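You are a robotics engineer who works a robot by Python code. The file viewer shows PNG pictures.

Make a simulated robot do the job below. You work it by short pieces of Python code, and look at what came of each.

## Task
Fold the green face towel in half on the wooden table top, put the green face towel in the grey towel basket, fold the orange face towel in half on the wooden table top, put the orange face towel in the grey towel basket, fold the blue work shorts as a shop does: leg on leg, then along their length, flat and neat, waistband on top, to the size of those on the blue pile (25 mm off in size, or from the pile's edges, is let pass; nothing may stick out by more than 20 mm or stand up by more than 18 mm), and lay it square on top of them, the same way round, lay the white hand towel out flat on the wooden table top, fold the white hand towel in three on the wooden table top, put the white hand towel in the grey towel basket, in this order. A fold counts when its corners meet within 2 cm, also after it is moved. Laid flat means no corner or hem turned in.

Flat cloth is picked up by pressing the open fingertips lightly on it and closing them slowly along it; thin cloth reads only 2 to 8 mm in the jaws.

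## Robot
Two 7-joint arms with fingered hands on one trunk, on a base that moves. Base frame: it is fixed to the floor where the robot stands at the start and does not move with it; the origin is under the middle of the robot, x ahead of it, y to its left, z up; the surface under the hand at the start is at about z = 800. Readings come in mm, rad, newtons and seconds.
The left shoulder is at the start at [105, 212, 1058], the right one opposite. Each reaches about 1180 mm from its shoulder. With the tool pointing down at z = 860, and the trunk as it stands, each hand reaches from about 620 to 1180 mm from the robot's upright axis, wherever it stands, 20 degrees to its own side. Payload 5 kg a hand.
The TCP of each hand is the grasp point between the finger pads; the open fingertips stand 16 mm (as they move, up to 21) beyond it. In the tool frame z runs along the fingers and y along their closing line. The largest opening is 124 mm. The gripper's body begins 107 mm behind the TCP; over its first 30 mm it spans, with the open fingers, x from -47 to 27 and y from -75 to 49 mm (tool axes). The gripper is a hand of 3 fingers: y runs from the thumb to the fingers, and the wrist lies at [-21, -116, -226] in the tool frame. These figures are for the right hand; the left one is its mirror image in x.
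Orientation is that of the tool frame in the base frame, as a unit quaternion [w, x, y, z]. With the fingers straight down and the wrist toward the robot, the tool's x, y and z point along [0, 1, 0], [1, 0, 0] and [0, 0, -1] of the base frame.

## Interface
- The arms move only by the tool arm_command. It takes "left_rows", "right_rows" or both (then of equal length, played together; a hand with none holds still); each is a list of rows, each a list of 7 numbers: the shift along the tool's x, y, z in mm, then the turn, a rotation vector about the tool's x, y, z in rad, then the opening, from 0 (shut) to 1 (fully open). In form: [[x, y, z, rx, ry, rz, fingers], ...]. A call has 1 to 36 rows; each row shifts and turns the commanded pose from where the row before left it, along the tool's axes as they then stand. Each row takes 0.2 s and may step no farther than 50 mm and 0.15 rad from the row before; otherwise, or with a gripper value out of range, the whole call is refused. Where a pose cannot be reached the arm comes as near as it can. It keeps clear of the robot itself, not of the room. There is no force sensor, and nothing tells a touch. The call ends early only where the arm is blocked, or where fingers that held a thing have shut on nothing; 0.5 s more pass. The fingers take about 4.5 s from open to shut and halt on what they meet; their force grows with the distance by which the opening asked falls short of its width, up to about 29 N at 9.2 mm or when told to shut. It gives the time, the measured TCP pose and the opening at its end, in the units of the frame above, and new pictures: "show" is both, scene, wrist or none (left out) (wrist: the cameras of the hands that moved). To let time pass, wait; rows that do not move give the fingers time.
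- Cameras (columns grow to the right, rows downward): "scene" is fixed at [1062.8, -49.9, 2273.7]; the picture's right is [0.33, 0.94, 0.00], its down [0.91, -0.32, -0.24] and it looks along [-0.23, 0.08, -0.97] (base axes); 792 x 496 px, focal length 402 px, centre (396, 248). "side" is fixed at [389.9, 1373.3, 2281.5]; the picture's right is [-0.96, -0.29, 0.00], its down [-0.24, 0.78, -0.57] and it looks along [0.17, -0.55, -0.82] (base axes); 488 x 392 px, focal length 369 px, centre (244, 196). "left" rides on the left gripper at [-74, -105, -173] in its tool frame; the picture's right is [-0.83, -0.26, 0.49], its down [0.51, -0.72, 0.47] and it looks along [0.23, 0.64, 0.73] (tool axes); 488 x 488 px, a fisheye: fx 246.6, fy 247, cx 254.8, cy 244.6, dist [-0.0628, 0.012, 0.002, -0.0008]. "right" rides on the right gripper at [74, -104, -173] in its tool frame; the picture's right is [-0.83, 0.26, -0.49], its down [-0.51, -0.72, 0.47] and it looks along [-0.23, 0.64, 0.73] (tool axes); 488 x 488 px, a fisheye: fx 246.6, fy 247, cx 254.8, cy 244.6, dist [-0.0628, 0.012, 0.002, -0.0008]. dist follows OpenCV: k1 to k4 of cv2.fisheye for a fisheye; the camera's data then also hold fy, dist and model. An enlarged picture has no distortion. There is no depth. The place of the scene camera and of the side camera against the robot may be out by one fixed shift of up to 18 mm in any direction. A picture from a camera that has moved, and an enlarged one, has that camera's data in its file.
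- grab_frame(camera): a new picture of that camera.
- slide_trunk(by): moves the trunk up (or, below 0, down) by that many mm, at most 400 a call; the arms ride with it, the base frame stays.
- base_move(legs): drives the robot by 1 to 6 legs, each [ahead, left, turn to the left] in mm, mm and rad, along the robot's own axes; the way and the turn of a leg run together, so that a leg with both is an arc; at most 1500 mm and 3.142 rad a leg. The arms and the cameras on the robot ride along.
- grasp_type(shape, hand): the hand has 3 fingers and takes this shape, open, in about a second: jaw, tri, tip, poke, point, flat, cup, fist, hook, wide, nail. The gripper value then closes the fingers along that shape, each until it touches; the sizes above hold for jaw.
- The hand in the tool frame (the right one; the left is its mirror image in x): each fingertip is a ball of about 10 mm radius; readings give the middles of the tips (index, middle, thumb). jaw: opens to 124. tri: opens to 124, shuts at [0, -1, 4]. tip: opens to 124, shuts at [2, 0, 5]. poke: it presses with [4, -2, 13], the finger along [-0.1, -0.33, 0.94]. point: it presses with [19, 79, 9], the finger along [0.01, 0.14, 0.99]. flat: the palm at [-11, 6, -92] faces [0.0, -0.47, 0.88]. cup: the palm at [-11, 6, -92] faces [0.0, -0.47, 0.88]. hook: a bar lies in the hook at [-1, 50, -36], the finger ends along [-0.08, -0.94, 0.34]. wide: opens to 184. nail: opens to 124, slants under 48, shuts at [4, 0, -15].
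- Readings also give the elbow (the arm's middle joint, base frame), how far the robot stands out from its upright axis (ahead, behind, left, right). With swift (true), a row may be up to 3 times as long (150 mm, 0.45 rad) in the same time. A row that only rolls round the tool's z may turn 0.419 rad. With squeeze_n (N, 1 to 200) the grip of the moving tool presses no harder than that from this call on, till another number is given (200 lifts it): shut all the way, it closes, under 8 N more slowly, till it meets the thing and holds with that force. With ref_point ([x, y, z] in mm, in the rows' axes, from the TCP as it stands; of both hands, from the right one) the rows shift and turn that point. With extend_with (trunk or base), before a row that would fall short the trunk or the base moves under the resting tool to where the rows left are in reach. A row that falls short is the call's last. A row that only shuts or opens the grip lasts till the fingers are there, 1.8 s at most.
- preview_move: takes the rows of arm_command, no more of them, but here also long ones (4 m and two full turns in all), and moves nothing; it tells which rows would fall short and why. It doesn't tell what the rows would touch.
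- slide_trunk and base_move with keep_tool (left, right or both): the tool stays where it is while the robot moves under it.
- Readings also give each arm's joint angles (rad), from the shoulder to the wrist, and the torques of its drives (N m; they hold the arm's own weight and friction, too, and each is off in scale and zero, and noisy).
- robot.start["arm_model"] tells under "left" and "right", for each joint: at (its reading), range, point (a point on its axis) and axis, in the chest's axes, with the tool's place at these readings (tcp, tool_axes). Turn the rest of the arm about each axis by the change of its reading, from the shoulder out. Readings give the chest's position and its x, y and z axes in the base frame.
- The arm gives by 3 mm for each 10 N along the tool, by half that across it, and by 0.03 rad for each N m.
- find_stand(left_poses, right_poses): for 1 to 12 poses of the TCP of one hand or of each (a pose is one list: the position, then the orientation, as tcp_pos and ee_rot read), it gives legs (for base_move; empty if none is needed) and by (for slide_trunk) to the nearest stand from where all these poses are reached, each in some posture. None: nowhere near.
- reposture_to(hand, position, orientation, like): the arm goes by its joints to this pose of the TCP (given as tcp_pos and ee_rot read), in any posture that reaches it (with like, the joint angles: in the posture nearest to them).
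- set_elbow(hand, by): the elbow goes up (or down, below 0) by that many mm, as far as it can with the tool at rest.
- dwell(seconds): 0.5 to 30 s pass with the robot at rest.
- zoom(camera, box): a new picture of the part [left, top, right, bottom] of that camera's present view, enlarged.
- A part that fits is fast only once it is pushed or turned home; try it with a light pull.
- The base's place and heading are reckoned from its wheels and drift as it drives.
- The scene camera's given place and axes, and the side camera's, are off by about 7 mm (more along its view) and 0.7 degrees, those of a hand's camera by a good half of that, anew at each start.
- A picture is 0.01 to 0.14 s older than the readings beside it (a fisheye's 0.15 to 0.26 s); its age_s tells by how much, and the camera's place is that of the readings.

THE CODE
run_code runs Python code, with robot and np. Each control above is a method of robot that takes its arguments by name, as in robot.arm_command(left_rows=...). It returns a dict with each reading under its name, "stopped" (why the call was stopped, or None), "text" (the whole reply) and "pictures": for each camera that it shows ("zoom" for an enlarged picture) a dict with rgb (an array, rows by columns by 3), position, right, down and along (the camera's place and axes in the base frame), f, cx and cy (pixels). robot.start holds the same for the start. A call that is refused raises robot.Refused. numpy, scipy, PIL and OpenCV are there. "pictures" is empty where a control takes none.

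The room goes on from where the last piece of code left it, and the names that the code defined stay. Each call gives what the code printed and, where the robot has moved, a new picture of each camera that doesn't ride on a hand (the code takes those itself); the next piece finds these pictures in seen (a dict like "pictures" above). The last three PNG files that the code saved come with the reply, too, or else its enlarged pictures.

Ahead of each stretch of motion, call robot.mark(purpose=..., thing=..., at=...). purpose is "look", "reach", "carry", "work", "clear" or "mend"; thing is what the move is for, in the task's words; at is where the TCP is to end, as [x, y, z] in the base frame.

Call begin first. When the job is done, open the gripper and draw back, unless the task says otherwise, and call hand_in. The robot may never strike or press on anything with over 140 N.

Request:
begin()

```text
The code runs in /workdir/runs/start0.
clock: 0.0
left_tcp_pos: [498.9, 590.6, 1135.1]
left_ee_rot: [-0.003, 0.707, 0.707, -0.002]
left_width: 123.8
left_shape: jaw
left_fingertips: [[-9.0, 70.8, 4.0], [16.2, 71.0, 5.2], [0.7, -71.1, 2.0]]
left_joint angles: [-0.387, 1.44, 1.838, 1.957, 1.642, -1.71, 0.262]
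left_joint torques: [9.22, 19.12, 13.88, -5.47, -0.11, 1.95, 0.27]
left_elbow: [77.0, 691.0, 1053.1]
right_tcp_pos: [600.2, 58.3, 1144.0]
right_ee_rot: [0.001, 0.707, 0.707, 0.004]
right_width: 123.8
right_shape: jaw
right_fingertips: [[9.8, 70.9, 3.4], [-16.0, 73.1, 5.1], [0.3, -72.3, 1.4]]
right_joint angles: [2.705, 0.466, -1.342, 2.028, 1.496, -1.77, 1.539]
right_joint torques: [34.45, -0.89, 14.83, -9.51, -1.34, 0.13, 0.01]
right_elbow: [495.2, -395.9, 1268.9]
trunk travel left (down, up): [-247.0, 317.0]
robot x, y, heading: [-1.6, -2.0, 0.002]
stands out: [690.0, 300.0, 760.0, 480.0]
chest position: [89.3, 0.1, 1070.5]
chest axes: [[0.7928, -0.0001, -0.6094], [0.0001, 1.0, 0.0], [0.6094, -0.0001, 0.7928]]
at 0 s; pictures: scene, side
```

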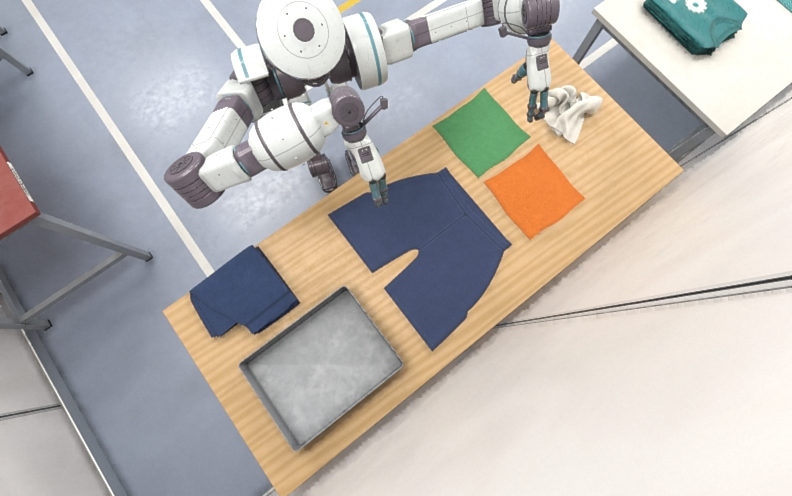

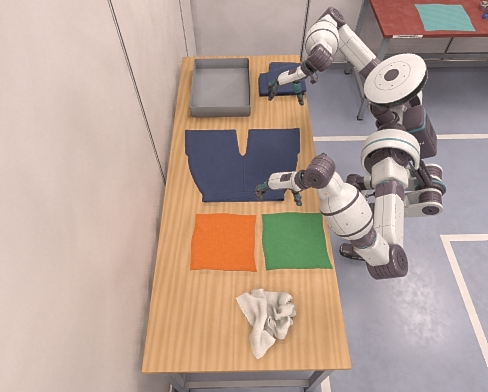

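```python
import numpy as np, cv2, json
from PIL import Image
s=robot.start
print({k:(v if k not in('pictures',) else list(v.keys())) for k,v in s.items() if k!='text'})
for c,p in s['pictures'].items():
    print(c,{k:v for k,v in p.items() if k!='rgb'})
print([m for m in dir(robot) if not m.startswith('_')])
```

```text
{'stopped': None, 'clock': 0.0, 'left_tcp_pos': [498.9, 590.6, 1135.1], 'left_ee_rot': [-0.003, 0.707, 0.707, -0.002], 'left_width': 123.8, 'left_shape': 'jaw', 'left_fingertips': [[-9.0, 70.8, 4.0], [16.2, 71.0, 5.2], [0.7, -71.1, 2.0]], 'left_joint angles': [-0.387, 1.44, 1.838, 1.957, 1.642, -1.71, 0.262], 'left_joint torques': [9.22, 19.12, 13.88, -5.47, -0.11, 1.95, 0.27], 'left_elbow': [77.0, 691.0, 1053.1], 'right_tcp_pos': [600.2, 58.3, 1144.0], 'right_ee_rot': [0.001, 0.707, 0.707, 0.004], 'right_width': 123.8, 'right_shape': 'jaw', 'right_fingertips': [[9.8, 70.9, 3.4], [-16.0, 73.1, 5.1], [0.3, -72.3, 1.4]], 'right_joint angles': [2.705, 0.466, -1.342, 2.028, 1.496, -1.77, 1.539], 'right_joint torques': [34.45, -0.89, 14.83, -9.51, -1.34, 0.13, 0.01], 'right_elbow': [495.2, -395.9, 1268.9], 'trunk travel left (down, up)': [-247.0, 317.0], 'robot x, y, heading': [-1.6, -2.0, 0.002], 'stands out': [690.0, 300.0, 760.0, 480.0], 'chest position': [89.3, 0.1, 1070.5], 'chest axes': [[0.7928, -0.0001, -0.6094], [0.0001, 1.0, 0.0], [0.6094, -0.0001, 0.7928]], 'pictures': ['scene', 'right', 'left', 'side'], 'arm_model': {'left': {'at': [-0.38764, 1.44077, 1.83836, 1.95582, 1.64288, -1.71112, 0.26145], 'range': [[-1.15192, 2.96706], [-0.40143, 2.56563], [-2.56563, 2.56563], [0.03491, 2.51327], [-2.86234, 2.86234], [-2.00713, 2.00713], [-3.00197, 3.00197]], 'point': [[20.0, 127.9, 0.0], [20.0, 211.7, 0.0], [13.0, 354.0, -17.2], [0.7, 690.6, -22.1], [18.5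, 689.0, 122.6], [56.5, 612.0, 410.4], [109.4, 612.0, 395.4]], 'axis': [[0.0, -1.0, 0.0], [0.9258, 0.0, -0.3779], [0.049, -0.9916, 0.1201], [0.992, 0.0343, -0.1217], [-0.1265, 0.2566, -0.9582], [-0.0698, -0.9659, -0.2494], [-0.9621, -0.0008, 0.2726]], 'slides': [False, False, False, False, False, False, False], 'tcp': [285.1, 590.9, 300.7], 'tool_axes': [[-0.0007, 1.0, 0.0006], [0.7968, 0.0001, 0.6043], [0.6043, 0.0009, -0.7968]]}, 'right': {'at': [2.70474, 0.4667, -1.34198, 2.02807, 1.49627, -1.76907, 1.53973], 'range': [[-1.15192, 2.96706], [-0.40143, 2.56563], [-2.56563, 2.56563], [0.03491, 2.51327], [-2.86234, 2.86234], [-2.00713, 2.00713], [-3.00197, 3.00197]], 'point': [[20.0, -128.0, 0.0], [20.0, -211.7, 0.0], [74.2, -276.3, 116.1], [200.0, -395.8, 404.8], [185.8, -258.1, 450.7], [130.3, 35.9, 476.3], [183.4, 36.1, 462.0]], 'axis': [[0.0, -1.0, 0.0], [0.9061, 0.0, -0.4231], [0.3779, -0.45, 0.8091], [-0.9256, -0.2026, 0.3196], [-0.1849, 0.9791, 0.0852], [0.2603, -0.0348, 0.9649], [0.9655, 0.0038, -0.2604]], 'slides': [False, False, False, False, False, False, False], 'tcp': [360.1, 58.3, 369.6], 'tool_axes': [[-0.0027, 1.0, 0.0046], [0.789, -0.0007, 0.6144], [0.6144, 0.0053, -0.789]]}}}
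scene {'position': array([1062.8,  -49.9, 2273.7]), 'right': array([0.3346, 0.9424, 0.    ]), 'down': array([ 0.9146, -0.3248, -0.2408]), 'along': array([-0.2269,  0.0806, -0.9706]), 'f': 401.5, 'cx': 396.0, 'cy': 248.0, 'age_s': 0.049}
right {'position': array([ 494.2,  131.2, 1316.7]), 'right': array([ 0.2579, -0.8337,  0.4881]), 'down': array([-0.7196, -0.503 , -0.4788]), 'along': array([ 0.6447, -0.2278, -0.7297]), 'f': 246.6, 'cx': 254.8, 'cy': 244.6, 'fy': 247.0, 'dist': array([-0.0628,  0.012 ,  0.002 , -0.0008]), 'model': 'fisheye', 'age_s': 0.209}
left {'position': array([ 395.3,  517. , 1308.8]), 'right': array([-0.2657, -0.8288, -0.4925]), 'down': array([-0.7245,  0.5087, -0.4651]), 'along': array([ 0.636 ,  0.2332, -0.7356]), 'f': 246.6, 'cx': 254.8, 'cy': 244.6, 'fy': 247.0, 'dist': array([-0.0628,  0.012 ,  0.002 , -0.0008]), 'model': 'fisheye', 'age_s': 0.242}
side {'position': array([ 389.9, 1373.3, 2281.5]), 'right': array([-0.9578, -0.2875,  0.    ]), 'down': array([-0.2353,  0.7841, -0.5743]), 'along': array([ 0.1651, -0.55  , -0.8187]), 'f': 369.4, 'cx': 244.0, 'cy': 196.0, 'age_s': 0.061}
['Refused', 'start']
at 0 s; pictures: none, as the robot has not moved
```

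```python
def ray(p,u,v):
    if p.get('model')=='fisheye':
        K=np.array([[p['f'],0,p['cx']],[0,p.get('fy',p['f']),p['cy']],[0,0,1.]])
        xy=cv2.fisheye.undistortPoints(np.array([[[u,v]]],float),K,np.array(p['dist'],float))[0,0]
        x,y=xy
    else:
        x=(u-p['cx'])/p['f']; y=(v-p['cy'])/p['f']
    d=x*np.array(p['right'])+y*np.array(p['down'])+np.array(p['along'])
    return d/np.linalg.norm(d)
def px2w(p,u,v,z=800):
    d=ray(p,u,v); o=np.array(p['position'],float)
    return o+d*(z-o[2])/d[2]
def w2px(p,P):
    P=np.asarray(P,float); sh=P.shape[:-1]; P=P.reshape(-1,3)-np.array(p['position'])
    x=P@np.array(p['right']); y=P@np.array(p['down']); z=P@np.array(p['along'])
    if p.get('model')=='fisheye':
        r=np.hypot(x,y); th=np.arctan2(r,z); k=p['dist']
        td=th*(1+k[0]*th**2+k[1]*th**4+k[2]*th**6+k[3]*th**8)
        s=td/np.maximum(r,1e-9)
        u=p['f']*x*s+p['cx']; v=p.get('fy',p['f'])*y*s+p['cy']
    else:
        u=p['f']*x/z+p['cx']; v=p['f']*y/z+p['cy']
    return np.stack([u,v],-1).reshape(sh+(2,))
def ortho(p,x0,x1,y0,y1,z=800,res=1.0,grid=50,name=None):
    # picture: up = +x, left = +y
    xs=np.arange(x1,x0,-res); ys=np.arange(y1,y0,-res)
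    X,Y=np.meshgrid(xs,ys,indexing='ij')
    uv=w2px(p,np.stack([X,Y,np.full_like(X,z)],-1)).astype(np.float32)
    im=cv2.remap(np.ascontiguousarray(p['rgb']),uv[...,0],uv[...,1],cv2.INTER_CUBIC)
    if grid:
        ov=im.copy()
        for x in np.arange(np.ceil(x0/grid)*grid,x1,grid):
            r=int(round((x1-x)/res)); cv2.line(ov,(0,r),(im.shape[1],r),(255,255,255),1)
        for y in np.arange(np.ceil(y0/grid)*grid,y1,grid):
            c=int(round((y1-y)/res)); cv2.line(ov,(c,0),(c,im.shape[0]),(255,255,255),1)
        im=cv2.addWeighted(ov,0.25,im,0.75,0)
        for x in np.arange(np.ceil(x0/grid)*grid,x1,grid):
            r=int(round((x1-x)/res)); cv2.putText(im,str(int(x)),(2,r-2),cv2.FONT_HERSHEY_SIMPLEX,0.38,(255,0,0),1)
        for y in np.arange(np.ceil(y0/grid)*grid,y1,grid):
            c=int(round((y1-y)/res)); cv2.putText(im,str(int(y)),(c+2,10),cv2.FONT_HERSHEY_SIMPLEX,0.38,(255,0,0),1)
    if name: Image.fromarray(im).save(name)
    return im
def Z(cam,box):
    r=robot.zoom(camera=cam,box=[int(b) for b in box]); return r['pictures']['zoom']
sc=s['pictures']['scene']; sd=s['pictures']['side']
ortho(sc,200,1200,-1100,1100,res=1.6,grid=100,name='o1.png')
ortho(sd,200,1200,-1100,1100,res=1.6,grid=100,name='o2.png')
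z=Z('scene',[180,230,340,350]); print({k:v for k,v in z.items() if k!='rgb'}, z['rgb'].shape)
Image.fromarray(z['rgb']).save('z1.png')
```

```text
{'position': array([1062.8,  -49.9, 2273.7]), 'right': array([0.3346, 0.9424, 0.    ]), 'down': array([ 0.9146, -0.3248, -0.2408]), 'along': array([-0.2269,  0.0806, -0.9706]), 'f': 1659.4, 'cx': 958.1, 'cy': 74.4, 'age_s': 0.049} (496, 792, 3)
at 0 s; pictures: o1.png, o2.png, z1.png
```

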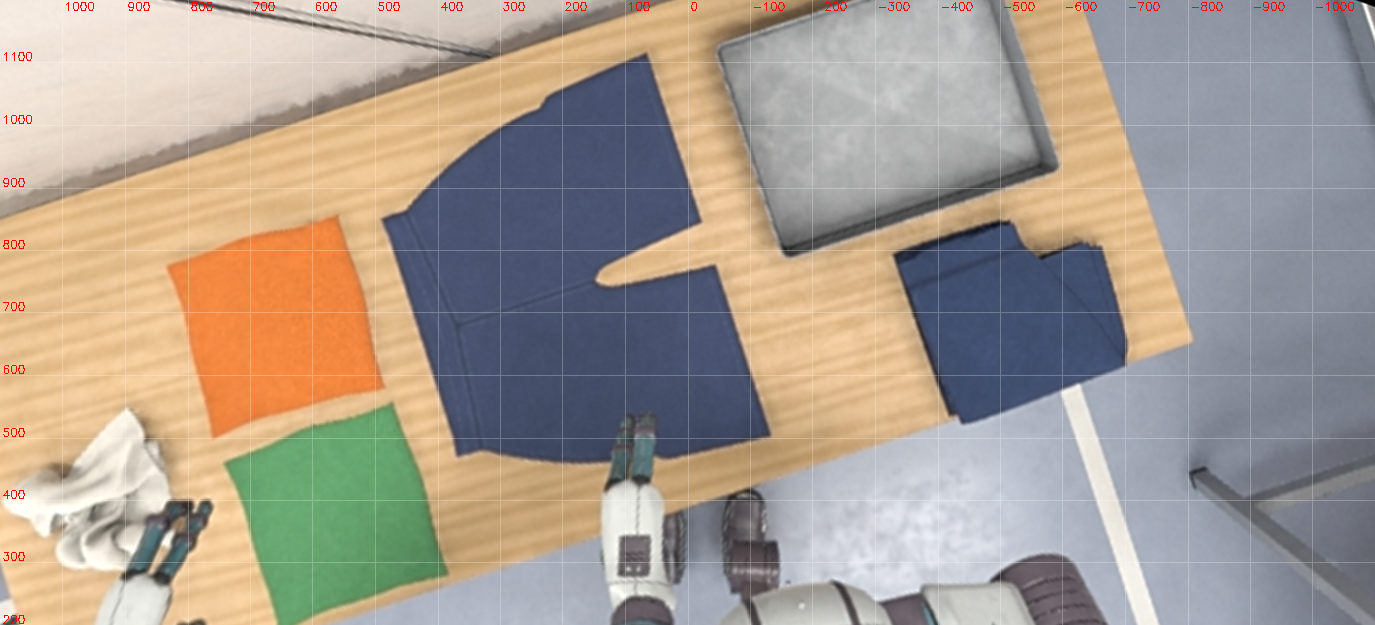

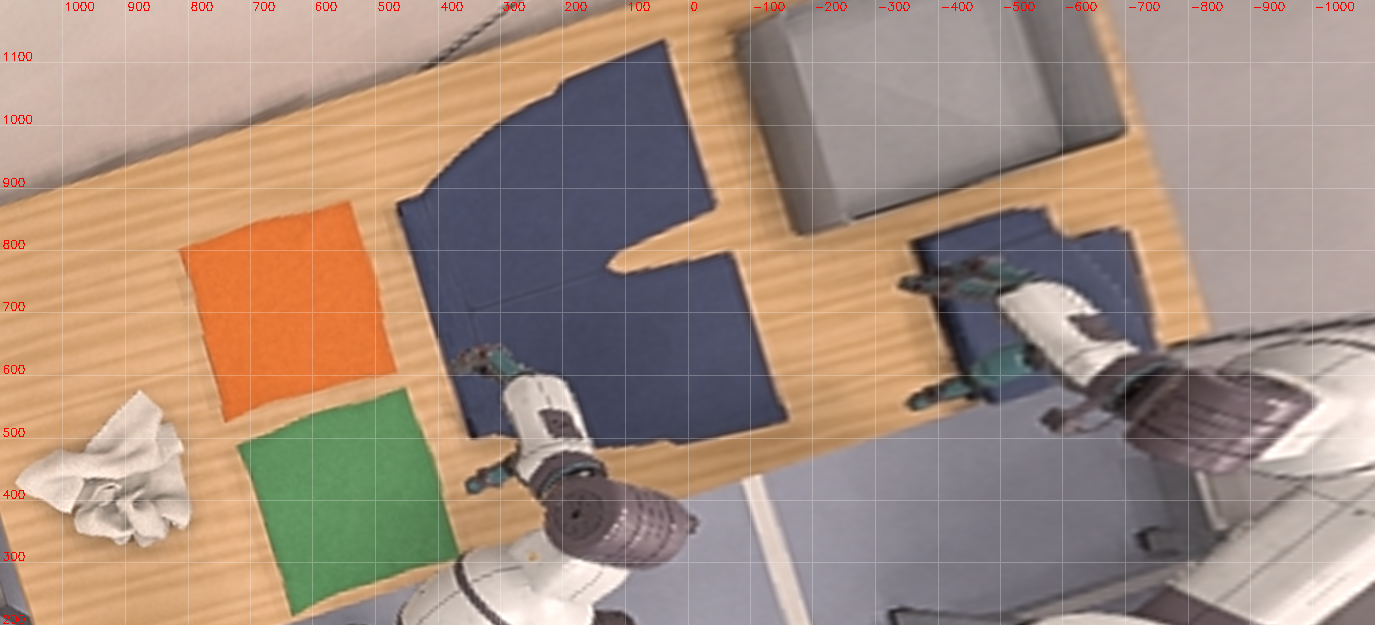

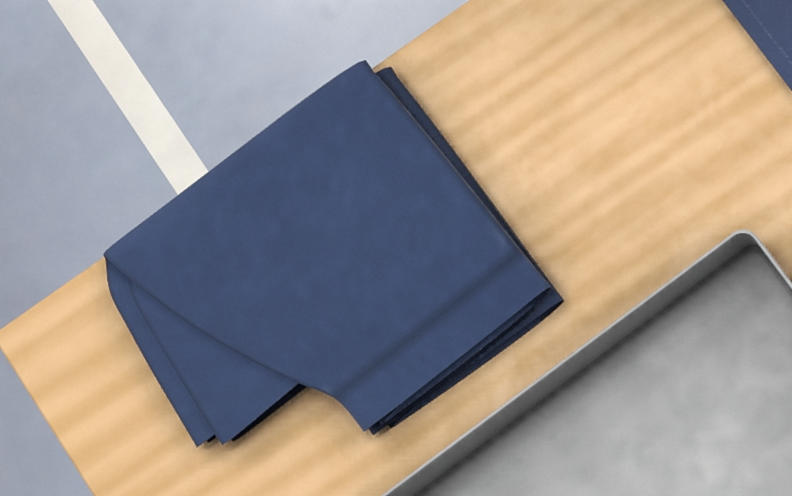

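```python
Image.fromarray(np.hstack([s['pictures']['left']['rgb'],s['pictures']['right']['rgb']])).save('w.png')
z=Z('side',[250,50,320,110]); Image.fromarray(z['rgb']).save('z2.png'); 
z=Z('scene',[320,160,520,355]); Image.fromarray(z['rgb']).save('z3.png'); 
```

```text
at 0 s; pictures: w.png, z2.png, z3.png
```

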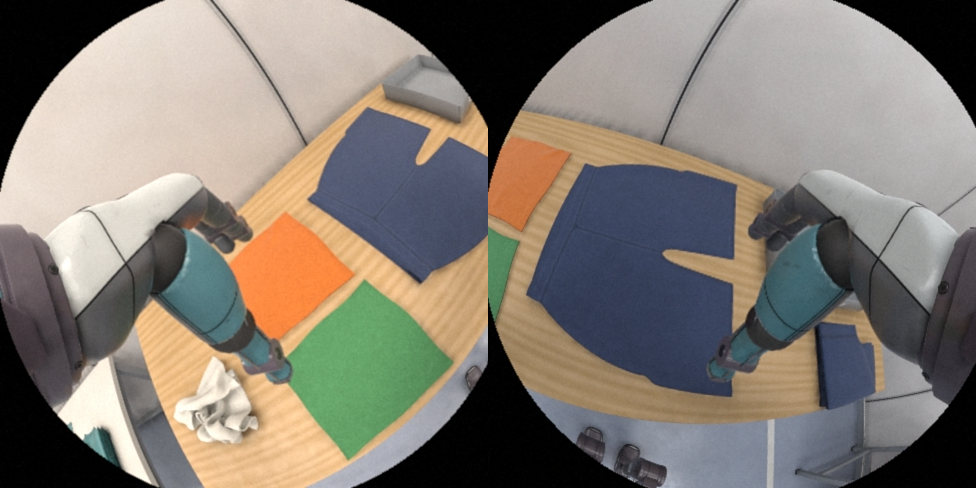

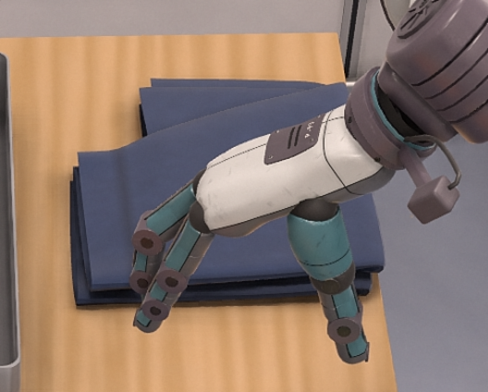

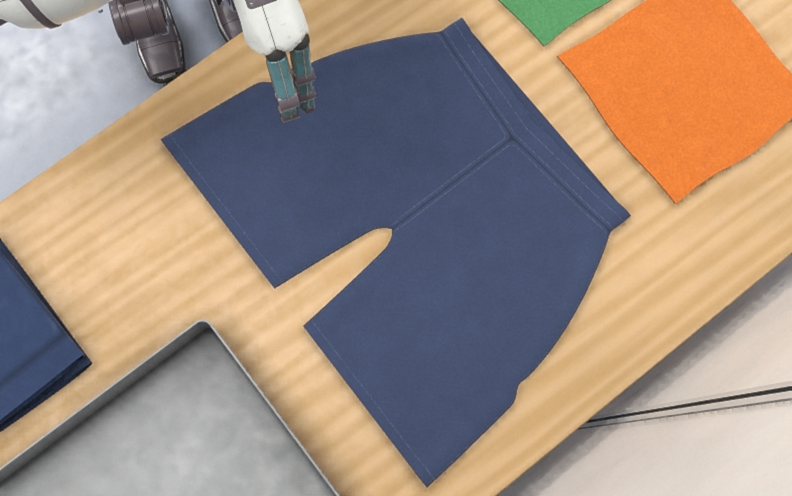

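```python
L0=s['pictures']['left']; R0=s['pictures']['right']
ortho(L0,100,1200,-1100,1100,res=1.6,grid=100,name='o1.png')
ortho(R0,100,1200,-1100,1100,res=1.6,grid=100,name='o2.png')
```

```text
at 0 s; pictures: o1.png, o2.png
```

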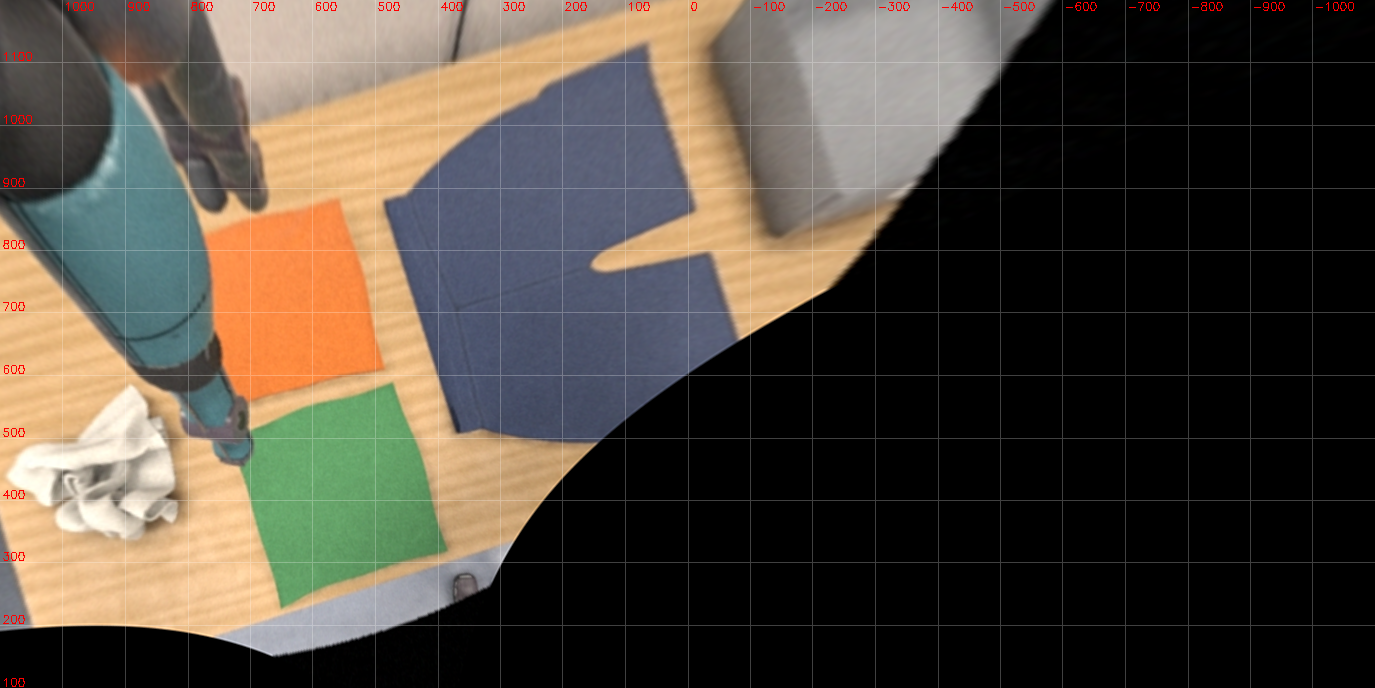

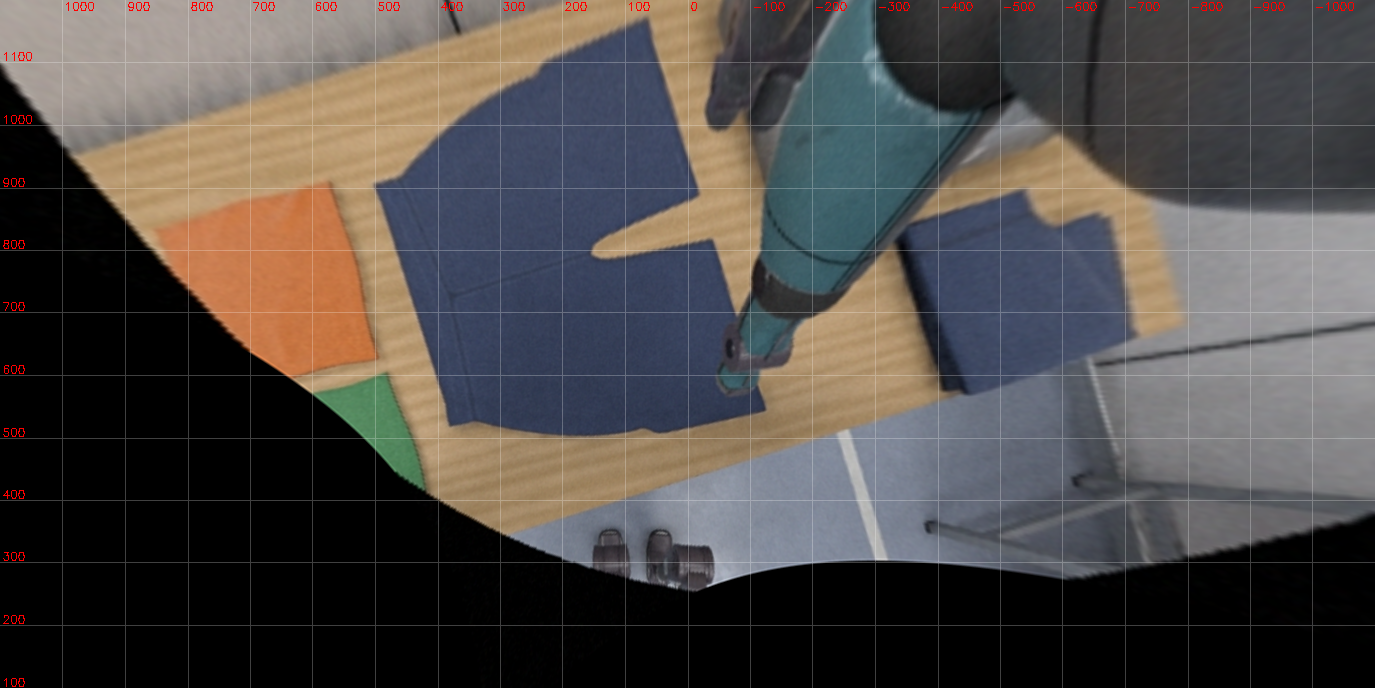

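```python
base={'scene':sc,'side':sd,'left':L0,'right':R0}
def hi_ortho(cam,p,x0,x1,y0,y1,z=800,res=0.5,grid=0,name=None):
    c=np.array([[x,y,z] for x in np.linspace(x0,x1,3) for y in np.linspace(y0,y1,3)])
    uv=w2px(p,c); H,W=p['rgb'].shape[:2]
    box=[max(0,uv[:,0].min()-3),max(0,uv[:,1].min()-3),min(W,uv[:,0].max()+3),min(H,uv[:,1].max()+3)]
    zz=Z(cam,box)
    return ortho(zz,x0,x1,y0,y1,z,res,grid,name),zz
# landmarks in approx position per camera
lm={'gFR':{'scene':(555,470),'side':(578,452),'left':(587,472),'right':(603,480)},
 'gNR':{'scene':(282,385),'side':(308,365),'left':(318,385)},
 'gNL':{'scene':(195,652),'side':(217,632),'left':(228,650)},
 'oNR':{'scene':(580,485),'side':(607,467),'left':(608,486),'right':(627,497)},
 'oFR':{'scene':(855,560),'side':(878,540),'left':(882,558),'right':(910,572)},
 'wN':{'scene':(472,368),'side':(500,348),'left':(508,370),'right':(520,382)},
 'wF':{'scene':(850,488),'side':(875,465),'left':(878,486),'right':(905,501)},
 'hFo':{'scene':(1112,65),'side':(1135,37),'left':(1130,67),'right':(1170,65)},
 'hFi':{'scene':(845,-20),'side':(868,-45),'left':(863,-10),'right':(888,-17)},
 'hNi':{'scene':(775,-44),'side':(797,-70),'left':(795,-35),'right':(816,-38)},
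 'hNo':{'scene':(505,-131),'side':(530,-160),'right':(545,-123)},
}
tiles=[]
for k,d in lm.items():
    col=[]
    for cam in base:
        if cam in d:
            x,y=d[cam]
            im,_=hi_ortho(cam,base[cam],x-24,x+24,y-24,y+24,res=0.4)
            im=im[:120,:120].copy()
            cv2.drawMarker(im,(60,60),(255,0,0),cv2.MARKER_CROSS,8,1)
        else: im=np.zeros((120,120,3),np.uint8)
        col.append(im)
    tiles.append(np.vstack(col))
Image.fromarray(np.hstack(tiles)).save('t.png')
```

```text
at 0 s; pictures: t.png
```

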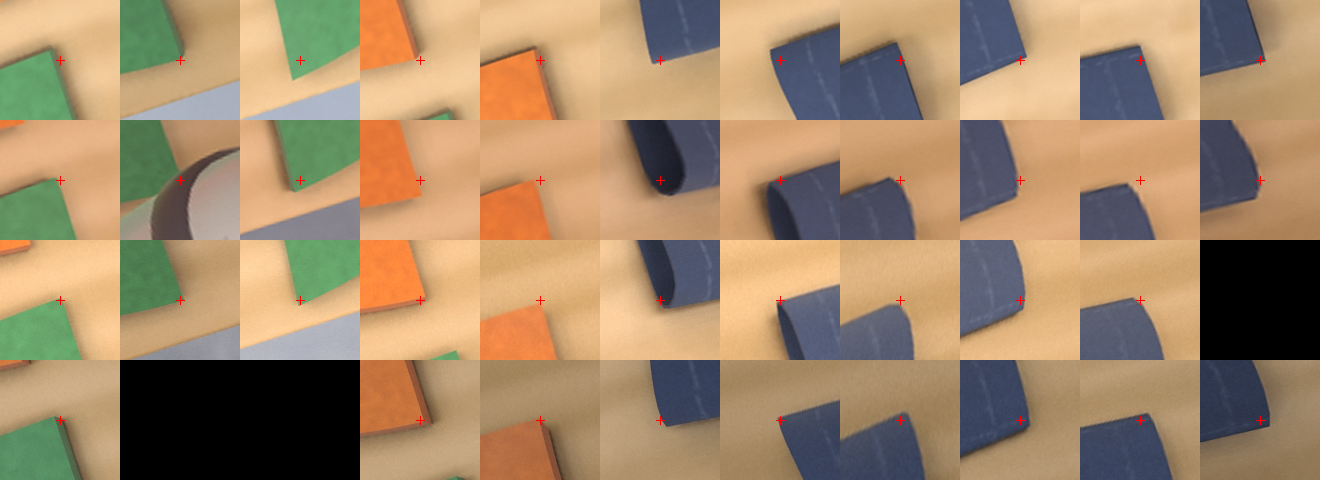

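```python
from scipy.optimize import least_squares
from scipy.spatial.transform import Rotation as Rot
off={'scene':dict(gFR=(-10,-10),gNR=(0,-5),gNL=(-7,19),oNR=(-6,-2),oFR=(-7,-11),wN=(-7,4),wF=(-9,-10),hFo=(-5,-17),hFi=(5,-3),hNi=(0,-14),hNo=(4,1)),
'side':dict(gFR=(-2,-1),gNL=(-2,10),oNR=(0,16),oFR=(-4,0),wN=(8,14),wF=(-5,1),hFo=(-8,-1),hFi=(-4,16),hNi=(-10,4),hNo=(-5,18)),
'left':dict(gFR=(4,-1),gNR=(2,1),gNL=(2,4),oNR=(5,-4),oFR=(2,6),wN=(6,7),wF=(2,0),hFo=(-3,5),hFi=(0,10),hNi=(-4,-2)),
'right':dict(gFR=(-2,-3),oNR=(3,1),oFR=(4,2),wN=(7,6),wF=(0,-3),hFo=(6,-7),hFi=(8,8),hNi=(8,-6),hNo=(8,6))}
obs=[]
for cam in off:
    for k,(du,dv) in off[cam].items():
        x,y=lm[k][cam]; obs.append((cam,k,np.array([x-dv*.4,y-du*.4,800.])))
cams=list(base); keys=list(lm)
def adj(p,c):
    q=dict(p); R=Rot.from_rotvec(c[3:6]).as_matrix()
    q['position']=np.array(p['position'])+c[:3]
    for a in('right','down','along'): q[a]=R@np.array(p[a])
    return q
def resid(v):
    r=[]; C={c:v[6*i:6*i+6]*[1,1,1,.001,.001,.001] for i,c in enumerate(cams)}
    sh=v[24:27]; zt=v[27]; P={k:v[28+2*i:30+2*i] for i,k in enumerate(keys)}
    for cam,k,w in obs:
        p=base[cam]; d=w-p['position']; d=Rot.from_rotvec(C[cam][3:]).apply(d)
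        o=p['position']+C[cam][:3]; z=zt+(3 if k[0] in 'go' else 3)
        q=o+d*(z-o[2])/d[2]
        r+=list((q[:2]-P[k])/(1.0 if k[0] in 'go' else 2.0))
    for cam in cams:
        if cam in('scene','side'):
            r+=list((C[cam][:3]-sh)/5)+list(C[cam][3:]/0.008)
        else: r+=list(C[cam][:3]/3.5)+list(C[cam][3:]/0.007)
    r+=list(sh/8)+[(zt-800)/20]
    return np.array(r)
v0=np.r_[np.zeros(27),800,np.concatenate([lm[k]['side'] for k in keys])].astype(float)
sol=least_squares(resid,v0); v=sol.x
np.set_printoptions(precision=1,suppress=True,linewidth=150)
cov=np.linalg.inv(sol.jac.T@sol.jac); sdv=np.sqrt(np.diag(cov))
for i,c in enumerate(cams): print(c,v[6*i:6*i+6])
print(v[24:28],sdv[24:28], sol.cost)
for i,k in enumerate(keys): print(k,v[28+2*i:30+2*i],sdv[28+2*i:30+2*i])
print(sol.fun[:2*len(obs)])
```

```text
scene [  6.9   2.1  -9.6  -0.9 -11.5  -6.7]
side [ 7.4  0.5 -7.3  6.2 -5.1  0.5]
left [ 0.2  3.1  4.9 -4.3 -6.8  1.2]
right [-1.3 -3.3 -3.5 -2.5 12.5  6.8]
[  6.    1.1  -7.1 800.1] [5.1 5.  5.9 3.7] 21.699386116664286
gFR [592.2 471.4] [2.9 2.9]
gNR [321.6 384.5] [3. 3.]
gNL [229.8 650.1] [3.2 3.2]
oNR [614.2 485.2] [2.9 2.9]
oFR [888.6 558.5] [3.6 3.3]
wN [507.7 368.6] [2.9 2.9]
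wF [885.4 487.4] [3.6 3.3]
hFo [1144.3   64.2] [4.6 4.1]
hFi [870.9 -18.2] [3.7 3.8]
hNi [806.1 -40.2] [3.5 3.8]
hNo [ 535.8 -127.6] [3.4 3.9]
[ 0.3  0.1  0.5 -0.  -0.3  0.2 -0.1 -0.6  0.7 -0.  -1.5  0.6 -1.   0.3 -0.7  1.1  0.7 -0.9  0.6 -0.6 -0.5  0.3 -0.5  0.5  0.3  0.1 -0.5  0.6  0.3
  0.3  0.4 -1.5  0.  -1.2 -0.5 -0.3  0.4  0.3  0.   0.3  0.4 -0.5  0.1 -0.1 -0.5  0.   0.1 -0.2  0.5 -0.3 -0.8  0.6  1.  -0.4  0.6 -0.5  0.3 -0.9
 -0.5  1.1 -0.3  0.3  0.1 -0.4 -0.   0.3 -0.2 -0.8  0.1  1.3  0.3  1.3  1.   0.1 -0.6 -0.4 -0.3 -0.1  0.1  0.2]
at 0 s; pictures: none, as the robot has not moved
```

```python
CC={c:v[6*i:6*i+6]*[1,1,1,.001,.001,.001] for i,c in enumerate(cams)}
def axes(p): return np.array([p['right'],p['down'],p['along']]).T
CL={c:(axes(base[c]).T@CC[c][:3],axes(base[c]).T@CC[c][3:]) for c in cams}   # corrections in the camera's own axes
def cor(cam,p):
    A=axes(p); return adj(p,np.r_[A@CL[cam][0],A@CL[cam][1]])
scC=cor('scene',sc); sdC=cor('side',sd)
for nm,uv in dict(a=(164,311),b=(553,40),c=(683,170),d=(281,495)).items(): print(nm,px2w(scC,*uv))
for nm,uv in dict(a=(181,57),b=(301,55),c=(351,369),d=(143,372)).items(): print(nm,px2w(sdC,*uv))
```

```text
a [ 680.8 -792.   800. ]
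b [ 115.3 1017.3  800. ]
c [ 833.8 1244.4  800. ]
d [1398.  -561.9  800. ]
a [1421.  -554.9  800. ]
b [ 667.  -796.4  800. ]
c [ 104.  1023.1  800. ]
d [ 830.1 1251.   800. ]
at 0 s; pictures: none, as the robot has not moved
```

```python
TH=np.radians(17.35)
eA=np.array([np.cos(TH),np.sin(TH),0]); eB=np.array([-np.sin(TH),np.cos(TH),0]); eZ=np.array([0,0,1.])
def T2W(a,b,z=800): return a*eA+b*eB+z*eZ
def W2T(P): P=np.asarray(P,float); return np.array([P@eA,P@eB,P[2]])
def tortho(p,a0,a1,b0,b1,z=800,res=1.0):
    As=np.arange(a1,a0,-res); Bs=np.arange(b1,b0,-res)
    A,B=np.meshgrid(As,Bs,indexing='ij')
    P=A[...,None]*eA+B[...,None]*eB+z*eZ
    uv=w2px(p,P).astype(np.float32)
    return cv2.remap(np.ascontiguousarray(p['rgb']),uv[...,0],uv[...,1],cv2.INTER_CUBIC)
def addgrid(im,a0,a1,b0,b1,res,grid):
    ov=im.copy()
    for x in np.arange(np.ceil(a0/grid)*grid,a1,grid):
        r=int(round((a1-x)/res)); cv2.line(ov,(0,r),(im.shape[1],r),(255,255,255),1)
    for y in np.arange(np.ceil(b0/grid)*grid,b1,grid):
        c=int(round((b1-y)/res)); cv2.line(ov,(c,0),(c,im.shape[0]),(255,255,255),1)
    im=cv2.addWeighted(ov,0.22,im,0.78,0)
    for x in np.arange(np.ceil(a0/grid)*grid,a1,grid):
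        r=int(round((a1-x)/res)); cv2.putText(im,str(int(x)),(2,r-2),cv2.FONT_HERSHEY_SIMPLEX,0.38,(255,0,0),1)
    for y in np.arange(np.ceil(b0/grid)*grid,b1,grid):
        c=int(round((b1-y)/res)); cv2.putText(im,str(int(y)),(c+2,10),cv2.FONT_HERSHEY_SIMPLEX,0.38,(255,0,0),1)
    return im
def tmap(cam,a0,a1,b0,b1,z=803,res=1.0,grid=50,name=None,tile=400,gain=1.0):
    p=cor(cam,robot.grab_frame(camera=cam)['pictures'][cam]) if cam in('left','right') else {'scene':scC,'side':sdC}[cam]
    H,W=p['rgb'].shape[:2]
    As=np.arange(a1,a0,-res); Bs=np.arange(b1,b0,-res)
    A,B=np.meshgrid(As,Bs,indexing='ij'); P=A[...,None]*eA+B[...,None]*eB+z*eZ
    out=np.zeros(A.shape+(3,),np.uint8)
    na=max(1,int(np.ceil((a1-a0)/tile))); nb=max(1,int(np.ceil((b1-b0)/tile)))
    for ia in np.array_split(np.arange(len(As)),na):
        for ib in np.array_split(np.arange(len(Bs)),nb):
            sl=(slice(ia[0],ia[-1]+1),slice(ib[0],ib[-1]+1))
            uv=w2px(p,P[sl][::8,::8]).reshape(-1,2)
            box=[max(0,uv[:,0].min()-6),max(0,uv[:,1].min()-6),min(W,uv[:,0].max()+6),min(H,uv[:,1].max()+6)]
            if box[2]-box[0]<8 or box[3]-box[1]<8: continue
            zz=cor(cam,Z(cam,box)) if cam in('scene','side') else corz(cam,Z(cam,box))
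            uv=w2px(zz,P[sl]).astype(np.float32)
            out[sl]=cv2.remap(np.ascontiguousarray(zz['rgb']),uv[...,0],uv[...,1],cv2.INTER_LINEAR)
    if gain!=1: out=(255*(out/255.)**(1/gain)).astype(np.uint8)
    raw=out.copy()
    if grid: out=addgrid(out,a0,a1,b0,b1,res,grid)
    if name: Image.fromarray(out).save(name)
    return raw
def corz(cam,zz):
    p=robot.grab_frame(camera=cam)['pictures'][cam]; A=axes(p)
    return adj(zz,np.r_[A@CL[cam][0],A@CL[cam][1]])
m0=tmap('scene',380,1200,-1000,1000,res=1.4,grid=100,name='m.png')
m1=tmap('side',380,1200,-1000,1000,res=1.4,grid=100,name='m2.png')
for k in keys: print(k,W2T(np.r_[v[28+2*keys.index(k):30+2*keys.index(k)],803]))
```

```text
gFR [705.8 273.3 803. ]
gNR [421.6 271.1 803. ]
gNL [413.2 552.  803. ]
oNR [730.9 280.  803. ]
oFR [1014.7  268.1  803. ]
wN [594.6 200.4 803. ]
wF [990.5 201.2 803. ]
hFo [1111.4 -280.   803. ]
hFi [ 825.9 -277.1  803. ]
hNi [ 757.5 -278.7  803. ]
hNo [ 473.4 -281.6  803. ]
at 0 s; pictures: m.png, m2.png
```

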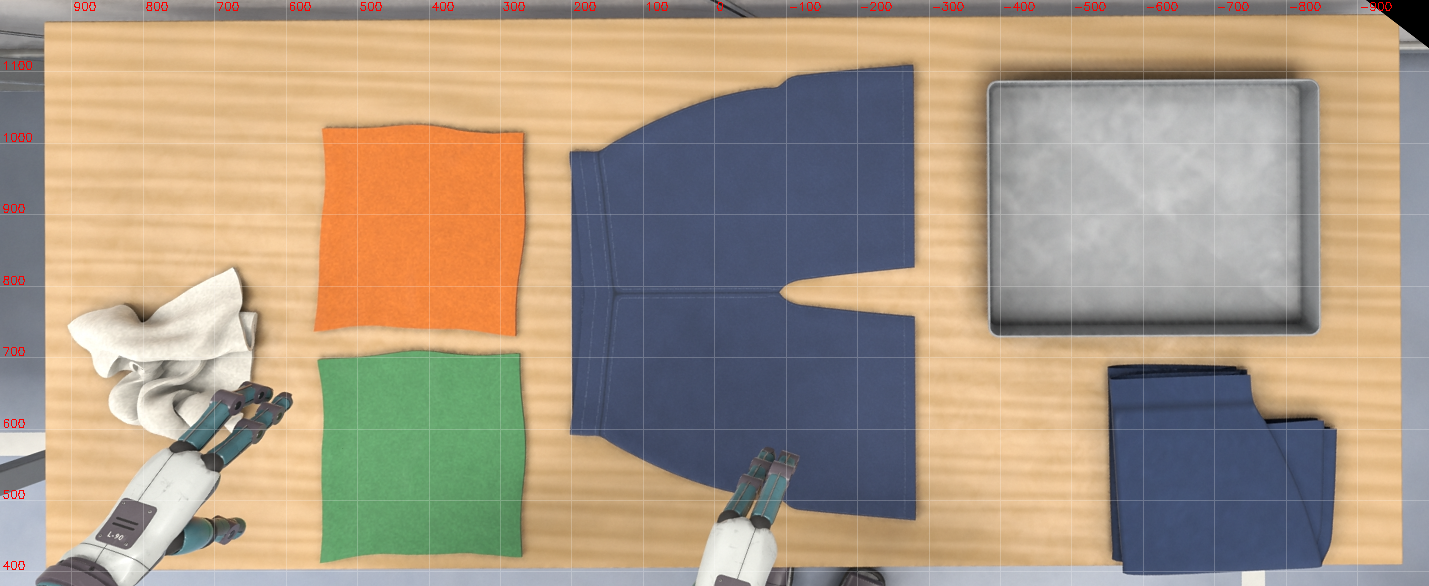

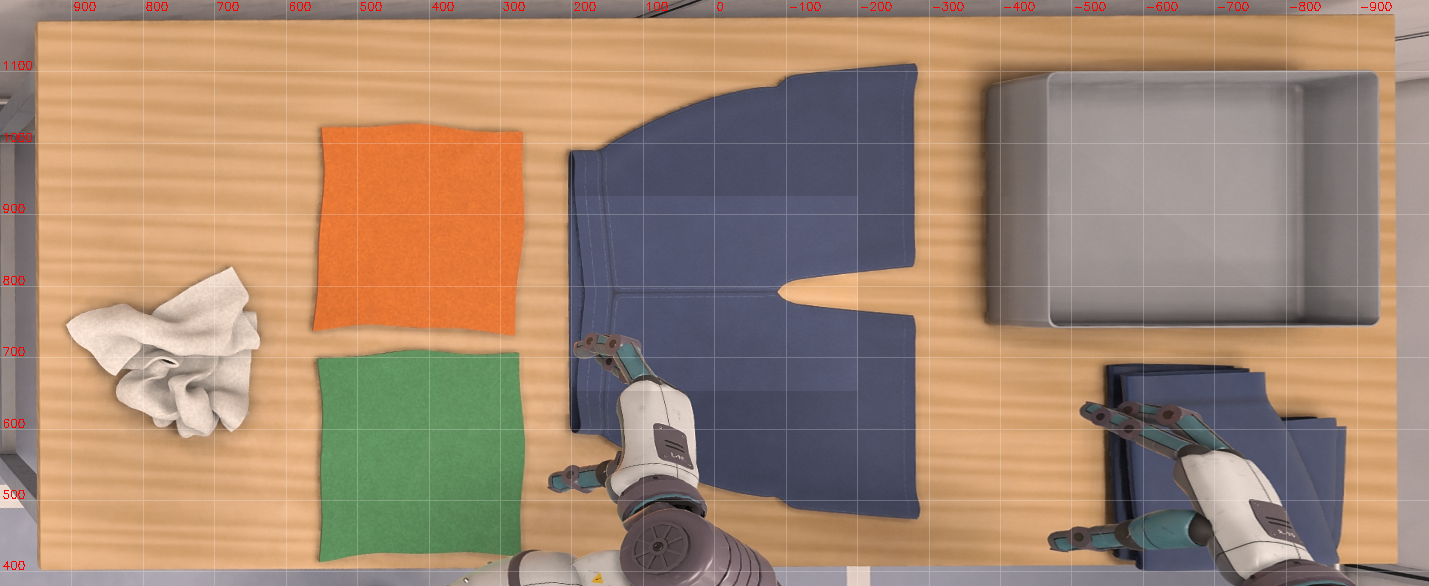

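```python
import time
AM=s['arm_model']
def fk(h,q):
    m=AM[h]; R=np.eye(3); t=np.zeros(3); pts=[]; axs=[]
    for i in range(7):
        p=R@np.array(m['point'][i])+t; a=R@np.array(m['axis'][i]); a/=np.linalg.norm(a)
        pts.append(p); axs.append(a)
        Ri=Rot.from_rotvec(a*(q[i]-m['at'][i])).as_matrix()
        t=Ri@(t-p)+p; R=Ri@R
    return R@np.array(m['tcp'])+t, R@np.array(m['tool_axes']).T, np.array(pts), np.array(axs)
def ik(h,q0,p,Rm,it=60):
    q=np.array(q0,float); rg=np.array(AM[h]['range'])
    for _ in range(it):
        pp,RR,pts,axs=fk(h,q)
        e=np.r_[p-pp,300*Rot.from_matrix(Rm@RR.T).as_rotvec()]
        if np.linalg.norm(e)<0.5: break
        J=np.vstack([np.cross(axs,pp-pts).T,300*axs.T])
        mid=rg.mean(1); half=(rg[:,1]-rg[:,0])/2; u=(q-mid)/half
        w=1/(1+40*np.abs(u)**10); Jw=J*w
        dq=w*(Jw.T@np.linalg.solve(Jw@Jw.T+25*np.eye(6),e))
        dq*=min(1,0.3/np.abs(dq).max())
        q=np.clip(q+dq,rg[:,0]+.03,rg[:,1]-.03)
    return q,np.linalg.norm(e)
def qmat(q): return Rot.from_quat([q[1],q[2],q[3],q[0]]).as_matrix()
def matq(R): x=Rot.from_matrix(R).as_quat(); return [float(x[3]),float(x[0]),float(x[1]),float(x[2])]
R_DOWN=np.array([[0,1,0],[1,0,0],[0,0,-1.]]).T
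Cp=np.array(s['chest position']); CA=np.array(s['chest axes']).T
np.set_printoptions(precision=2)
for x in (400,450,500,550,600,700,800,900,1000,1100,1150):
    out=[]
    for h,y in(('left',130),('right',-130)):
        q,e=ik(h,s[h+'_joint angles'],CA.T@(np.array([x,y,815])-Cp),CA.T@R_DOWN,150)
        out.append((q,round(e,1),(CA@fk(h,q)[2][3]+Cp).round()))
    print(x,*out[0],'|',*out[1])
for a in (430,500,560,700,1000,1100):
    r=robot.find_stand(left_poses=[[a,130,815]+matq(R_DOWN)],right_poses=[[a,-130,815]+matq(R_DOWN)]); print(a,r['text'])
tmap('scene',370,720,-900,-520,z=840,res=0.5,name='m.png',gain=1.6);
tmap('side',560,860,600,940,z=810,res=0.5,name='m2.png');
```

```text
400 [-0.08  2.26  0.72  2.48  0.98 -1.26  2.  ] 258.0 [ 341.  566. 1281.] | [ 2.5   1.06 -1.89  2.48  0.96 -1.58  1.82] 232.8 [ 363. -612. 1119.]
450 [-0.23  2.27  0.82  2.48  0.95 -1.29  1.95] 181.3 [ 373.  561. 1248.] | [ 2.47  1.01 -1.87  2.48  0.94 -1.54  1.77] 167.2 [ 381. -600. 1116.]
500 [-0.35  2.25  0.92  2.48  0.93 -1.3   1.86] 109.8 [ 390.  565. 1214.] | [ 2.43  0.99 -1.83  2.48  0.92 -1.5   1.71] 103.1 [ 392. -593. 1107.]
550 [-0.44  2.24  1.    2.48  0.92 -1.29  1.77] 42.5 [ 400.  567. 1189.] | [ 2.37  0.98 -1.78  2.48  0.9  -1.47  1.63] 40.1 [ 399. -589. 1094.]
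600 [-0.48  2.25  1.04  2.44  0.93 -1.26  1.69] 0.3 [ 407.  565. 1179.] | [ 2.31  0.97 -1.72  2.44  0.9  -1.44  1.54] 0.1 [ 405. -586. 1079.]
700 [-0.5   2.32  1.03  2.2   0.99 -1.13  1.55] 0.0 [ 430.  541. 1184.] | [ 2.25  0.9  -1.64  2.2   0.92 -1.36  1.38] 0.0 [ 429. -566. 1063.]
800 [-0.62  2.38  1.16  1.93  1.05 -1.09  1.36] 0.3 [ 462.  519. 1152.] | [ 2.2   0.81 -1.58  1.93  0.95 -1.29  1.22] 0.0 [ 461. -534. 1050.]
900 [-0.84  2.46  1.43  1.64  1.05 -1.13  1.1 ] 0.0 [ 498.  487. 1082.] | [ 2.16  0.69 -1.51  1.64  0.98 -1.23  1.04] 0.0 [ 496. -488. 1034.]
1000 [-0.94  2.54  1.57  1.3   1.07 -1.09  0.88] 55.1 [ 519.  455. 1048.] | [ 2.13  0.53 -1.45  1.28  1.01 -1.15  0.83] 0.0 [ 534. -423. 1023.]
1100 [-0.94  2.54  1.57  1.    1.15 -0.99  0.71] 198.7 [ 519.  455. 1048.] | [ 2.14  0.29 -1.38  0.76  1.08 -1.05  0.53] 0.3 [ 572. -315. 1024.]
1150 [-0.92  2.54  1.51  0.87  1.2  -0.93  0.65] 275.6 [ 519.  455. 1055.] | [ 2.18  0.01 -1.27  0.16  1.16 -0.92  0.18] 6.7 [ 584. -181. 1048.]
430 legs: [[-150.0, 0.0, 0.0]]
by: 0.0
500 legs: [[-75.0, 0.0, 0.0]]
by: 0.0
560 legs: []
by: 100.0
700 legs: []
by: 0.0
1000 legs: [[75.0, 0.0, 0.0]]
by: 0.0
1100 legs: [[150.0, 0.0, 0.0]]
by: 0.0
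at 0 s; pictures: scene, side, m.png, m2.png
```

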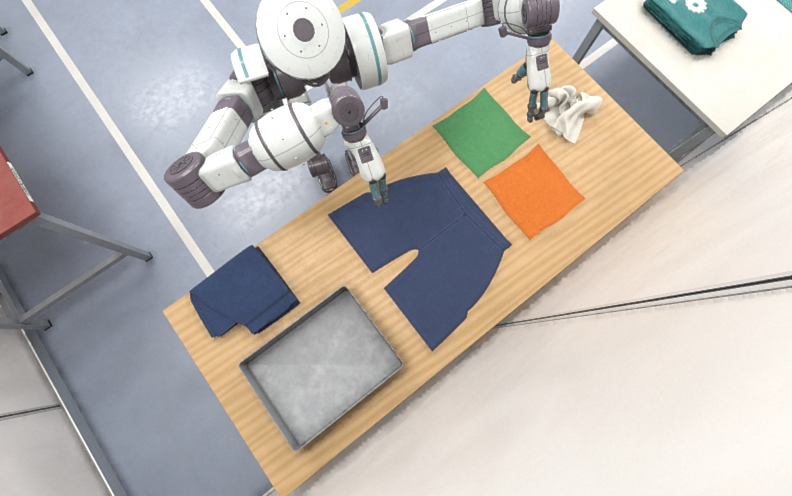

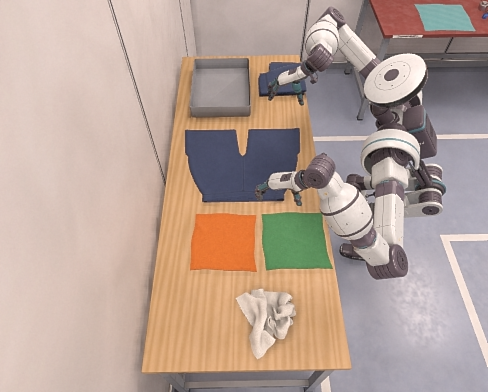

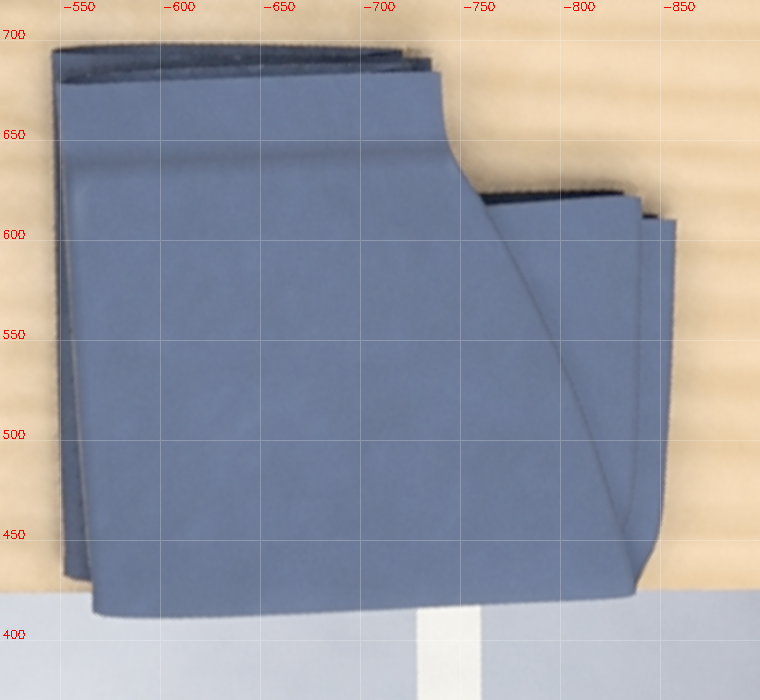

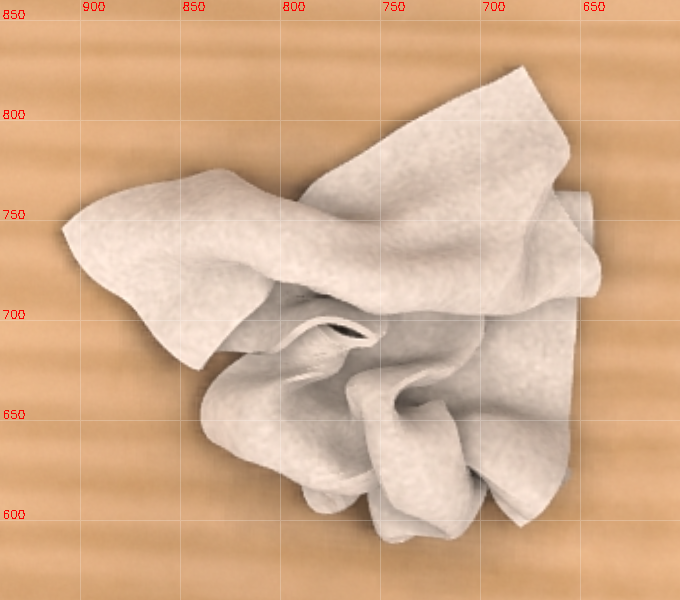

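```python
for nm,uv,z in [('red leg',(150,257),0),('red leg2',(47,326),0),('red top corner',(40,212),800),('red top2',(0,147),800),('white corner',(593,10),750),('white c2',(724,136),750),('white leg',(572,67),0),('leg3',(30,72),0),('wall foot',(498,325),0),('wheel',(328,188),50)]:
    print(nm,W2T(px2w(scC,*uv,z)))
for nm,uv,z in [('red c',(383,36),800),('red c2',(488,33),800),('red leg',(360,120),0),('wheel',(432,205),50),('wheel2',(347,250),50),('wall',(196,55),0)]:
    print(nm,W2T(px2w(sdC,*uv,z)))
def tri(obs):
    A=np.zeros((3,3)); b=np.zeros(3)
    for p,u,v_ in obs:
        d=ray(p,u,v_); M=np.eye(3)-np.outer(d,d); A+=M; b+=M@np.array(p['position'])
    return np.linalg.solve(A,b)
def triT(lst):
    A=np.zeros((3,3)); b=np.zeros(3)
    for p,(a_,b_,z_) in lst:
        o=np.array(p['position']); d=T2W(a_,b_,z_)-o; d/=np.linalg.norm(d); M=np.eye(3)-np.outer(d,d); A+=M; b+=M@o
    return W2T(np.linalg.solve(A,b))
print('basket rim', triT([(scC,(1087,-381,803)),(sdC,(1101,-468,803))]), triT([(scC,(731,-847,803)),(sdC,(745,-931,803))]))
print('pile', triT([(scC,(684,-740,840)),(sdC,(679,-771,803))]), triT([(scC,(622,-840,840)),(sdC,(616,-870,803))]))
print(W2T(scC['position']),W2T(sdC['position']))
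z=Z('scene',[425,80,545,185]); Image.fromarray(z['rgb']).save('z1.png')
```

```text
red leg [ -228.8 -1193.8     0. ]
red leg2 [ -229.37 -1838.44     0.  ]
red top corner [ -200.47 -1147.75   800.  ]
red top2 [ -545.18 -1153.61   800.  ]
white corner [ 384.76 1232.68  750.  ]
white c2 [1169.76 1232.15  750.  ]
white leg [ 315.98 1607.04    0.  ]
leg3 [-1768.99 -1206.53     0.  ]
wall foot [1276.92  149.69    0.  ]
wheel [  65.06 -140.75   50.  ]
red c [ -188.85 -1165.01   800.  ]
red c2 [ -923.97 -1185.61   800.  ]
red leg [ -233.25 -1178.75     0.  ]
wheel [-561.95 -253.14   50.  ]
wheel2 [107.67  94.67  50.  ]
wall [ 1258.47 -2148.76     0.  ]
basket rim [1083.58 -380.01  881.01] [ 746.33 -821.69  879.03]
pile [ 680.32 -744.46  822.95] [ 617.32 -846.5   820.04]
[1006.82 -364.63 2264.06] [ 788.86 1192.81 2274.15]
at 0 s; pictures: z1.png
```

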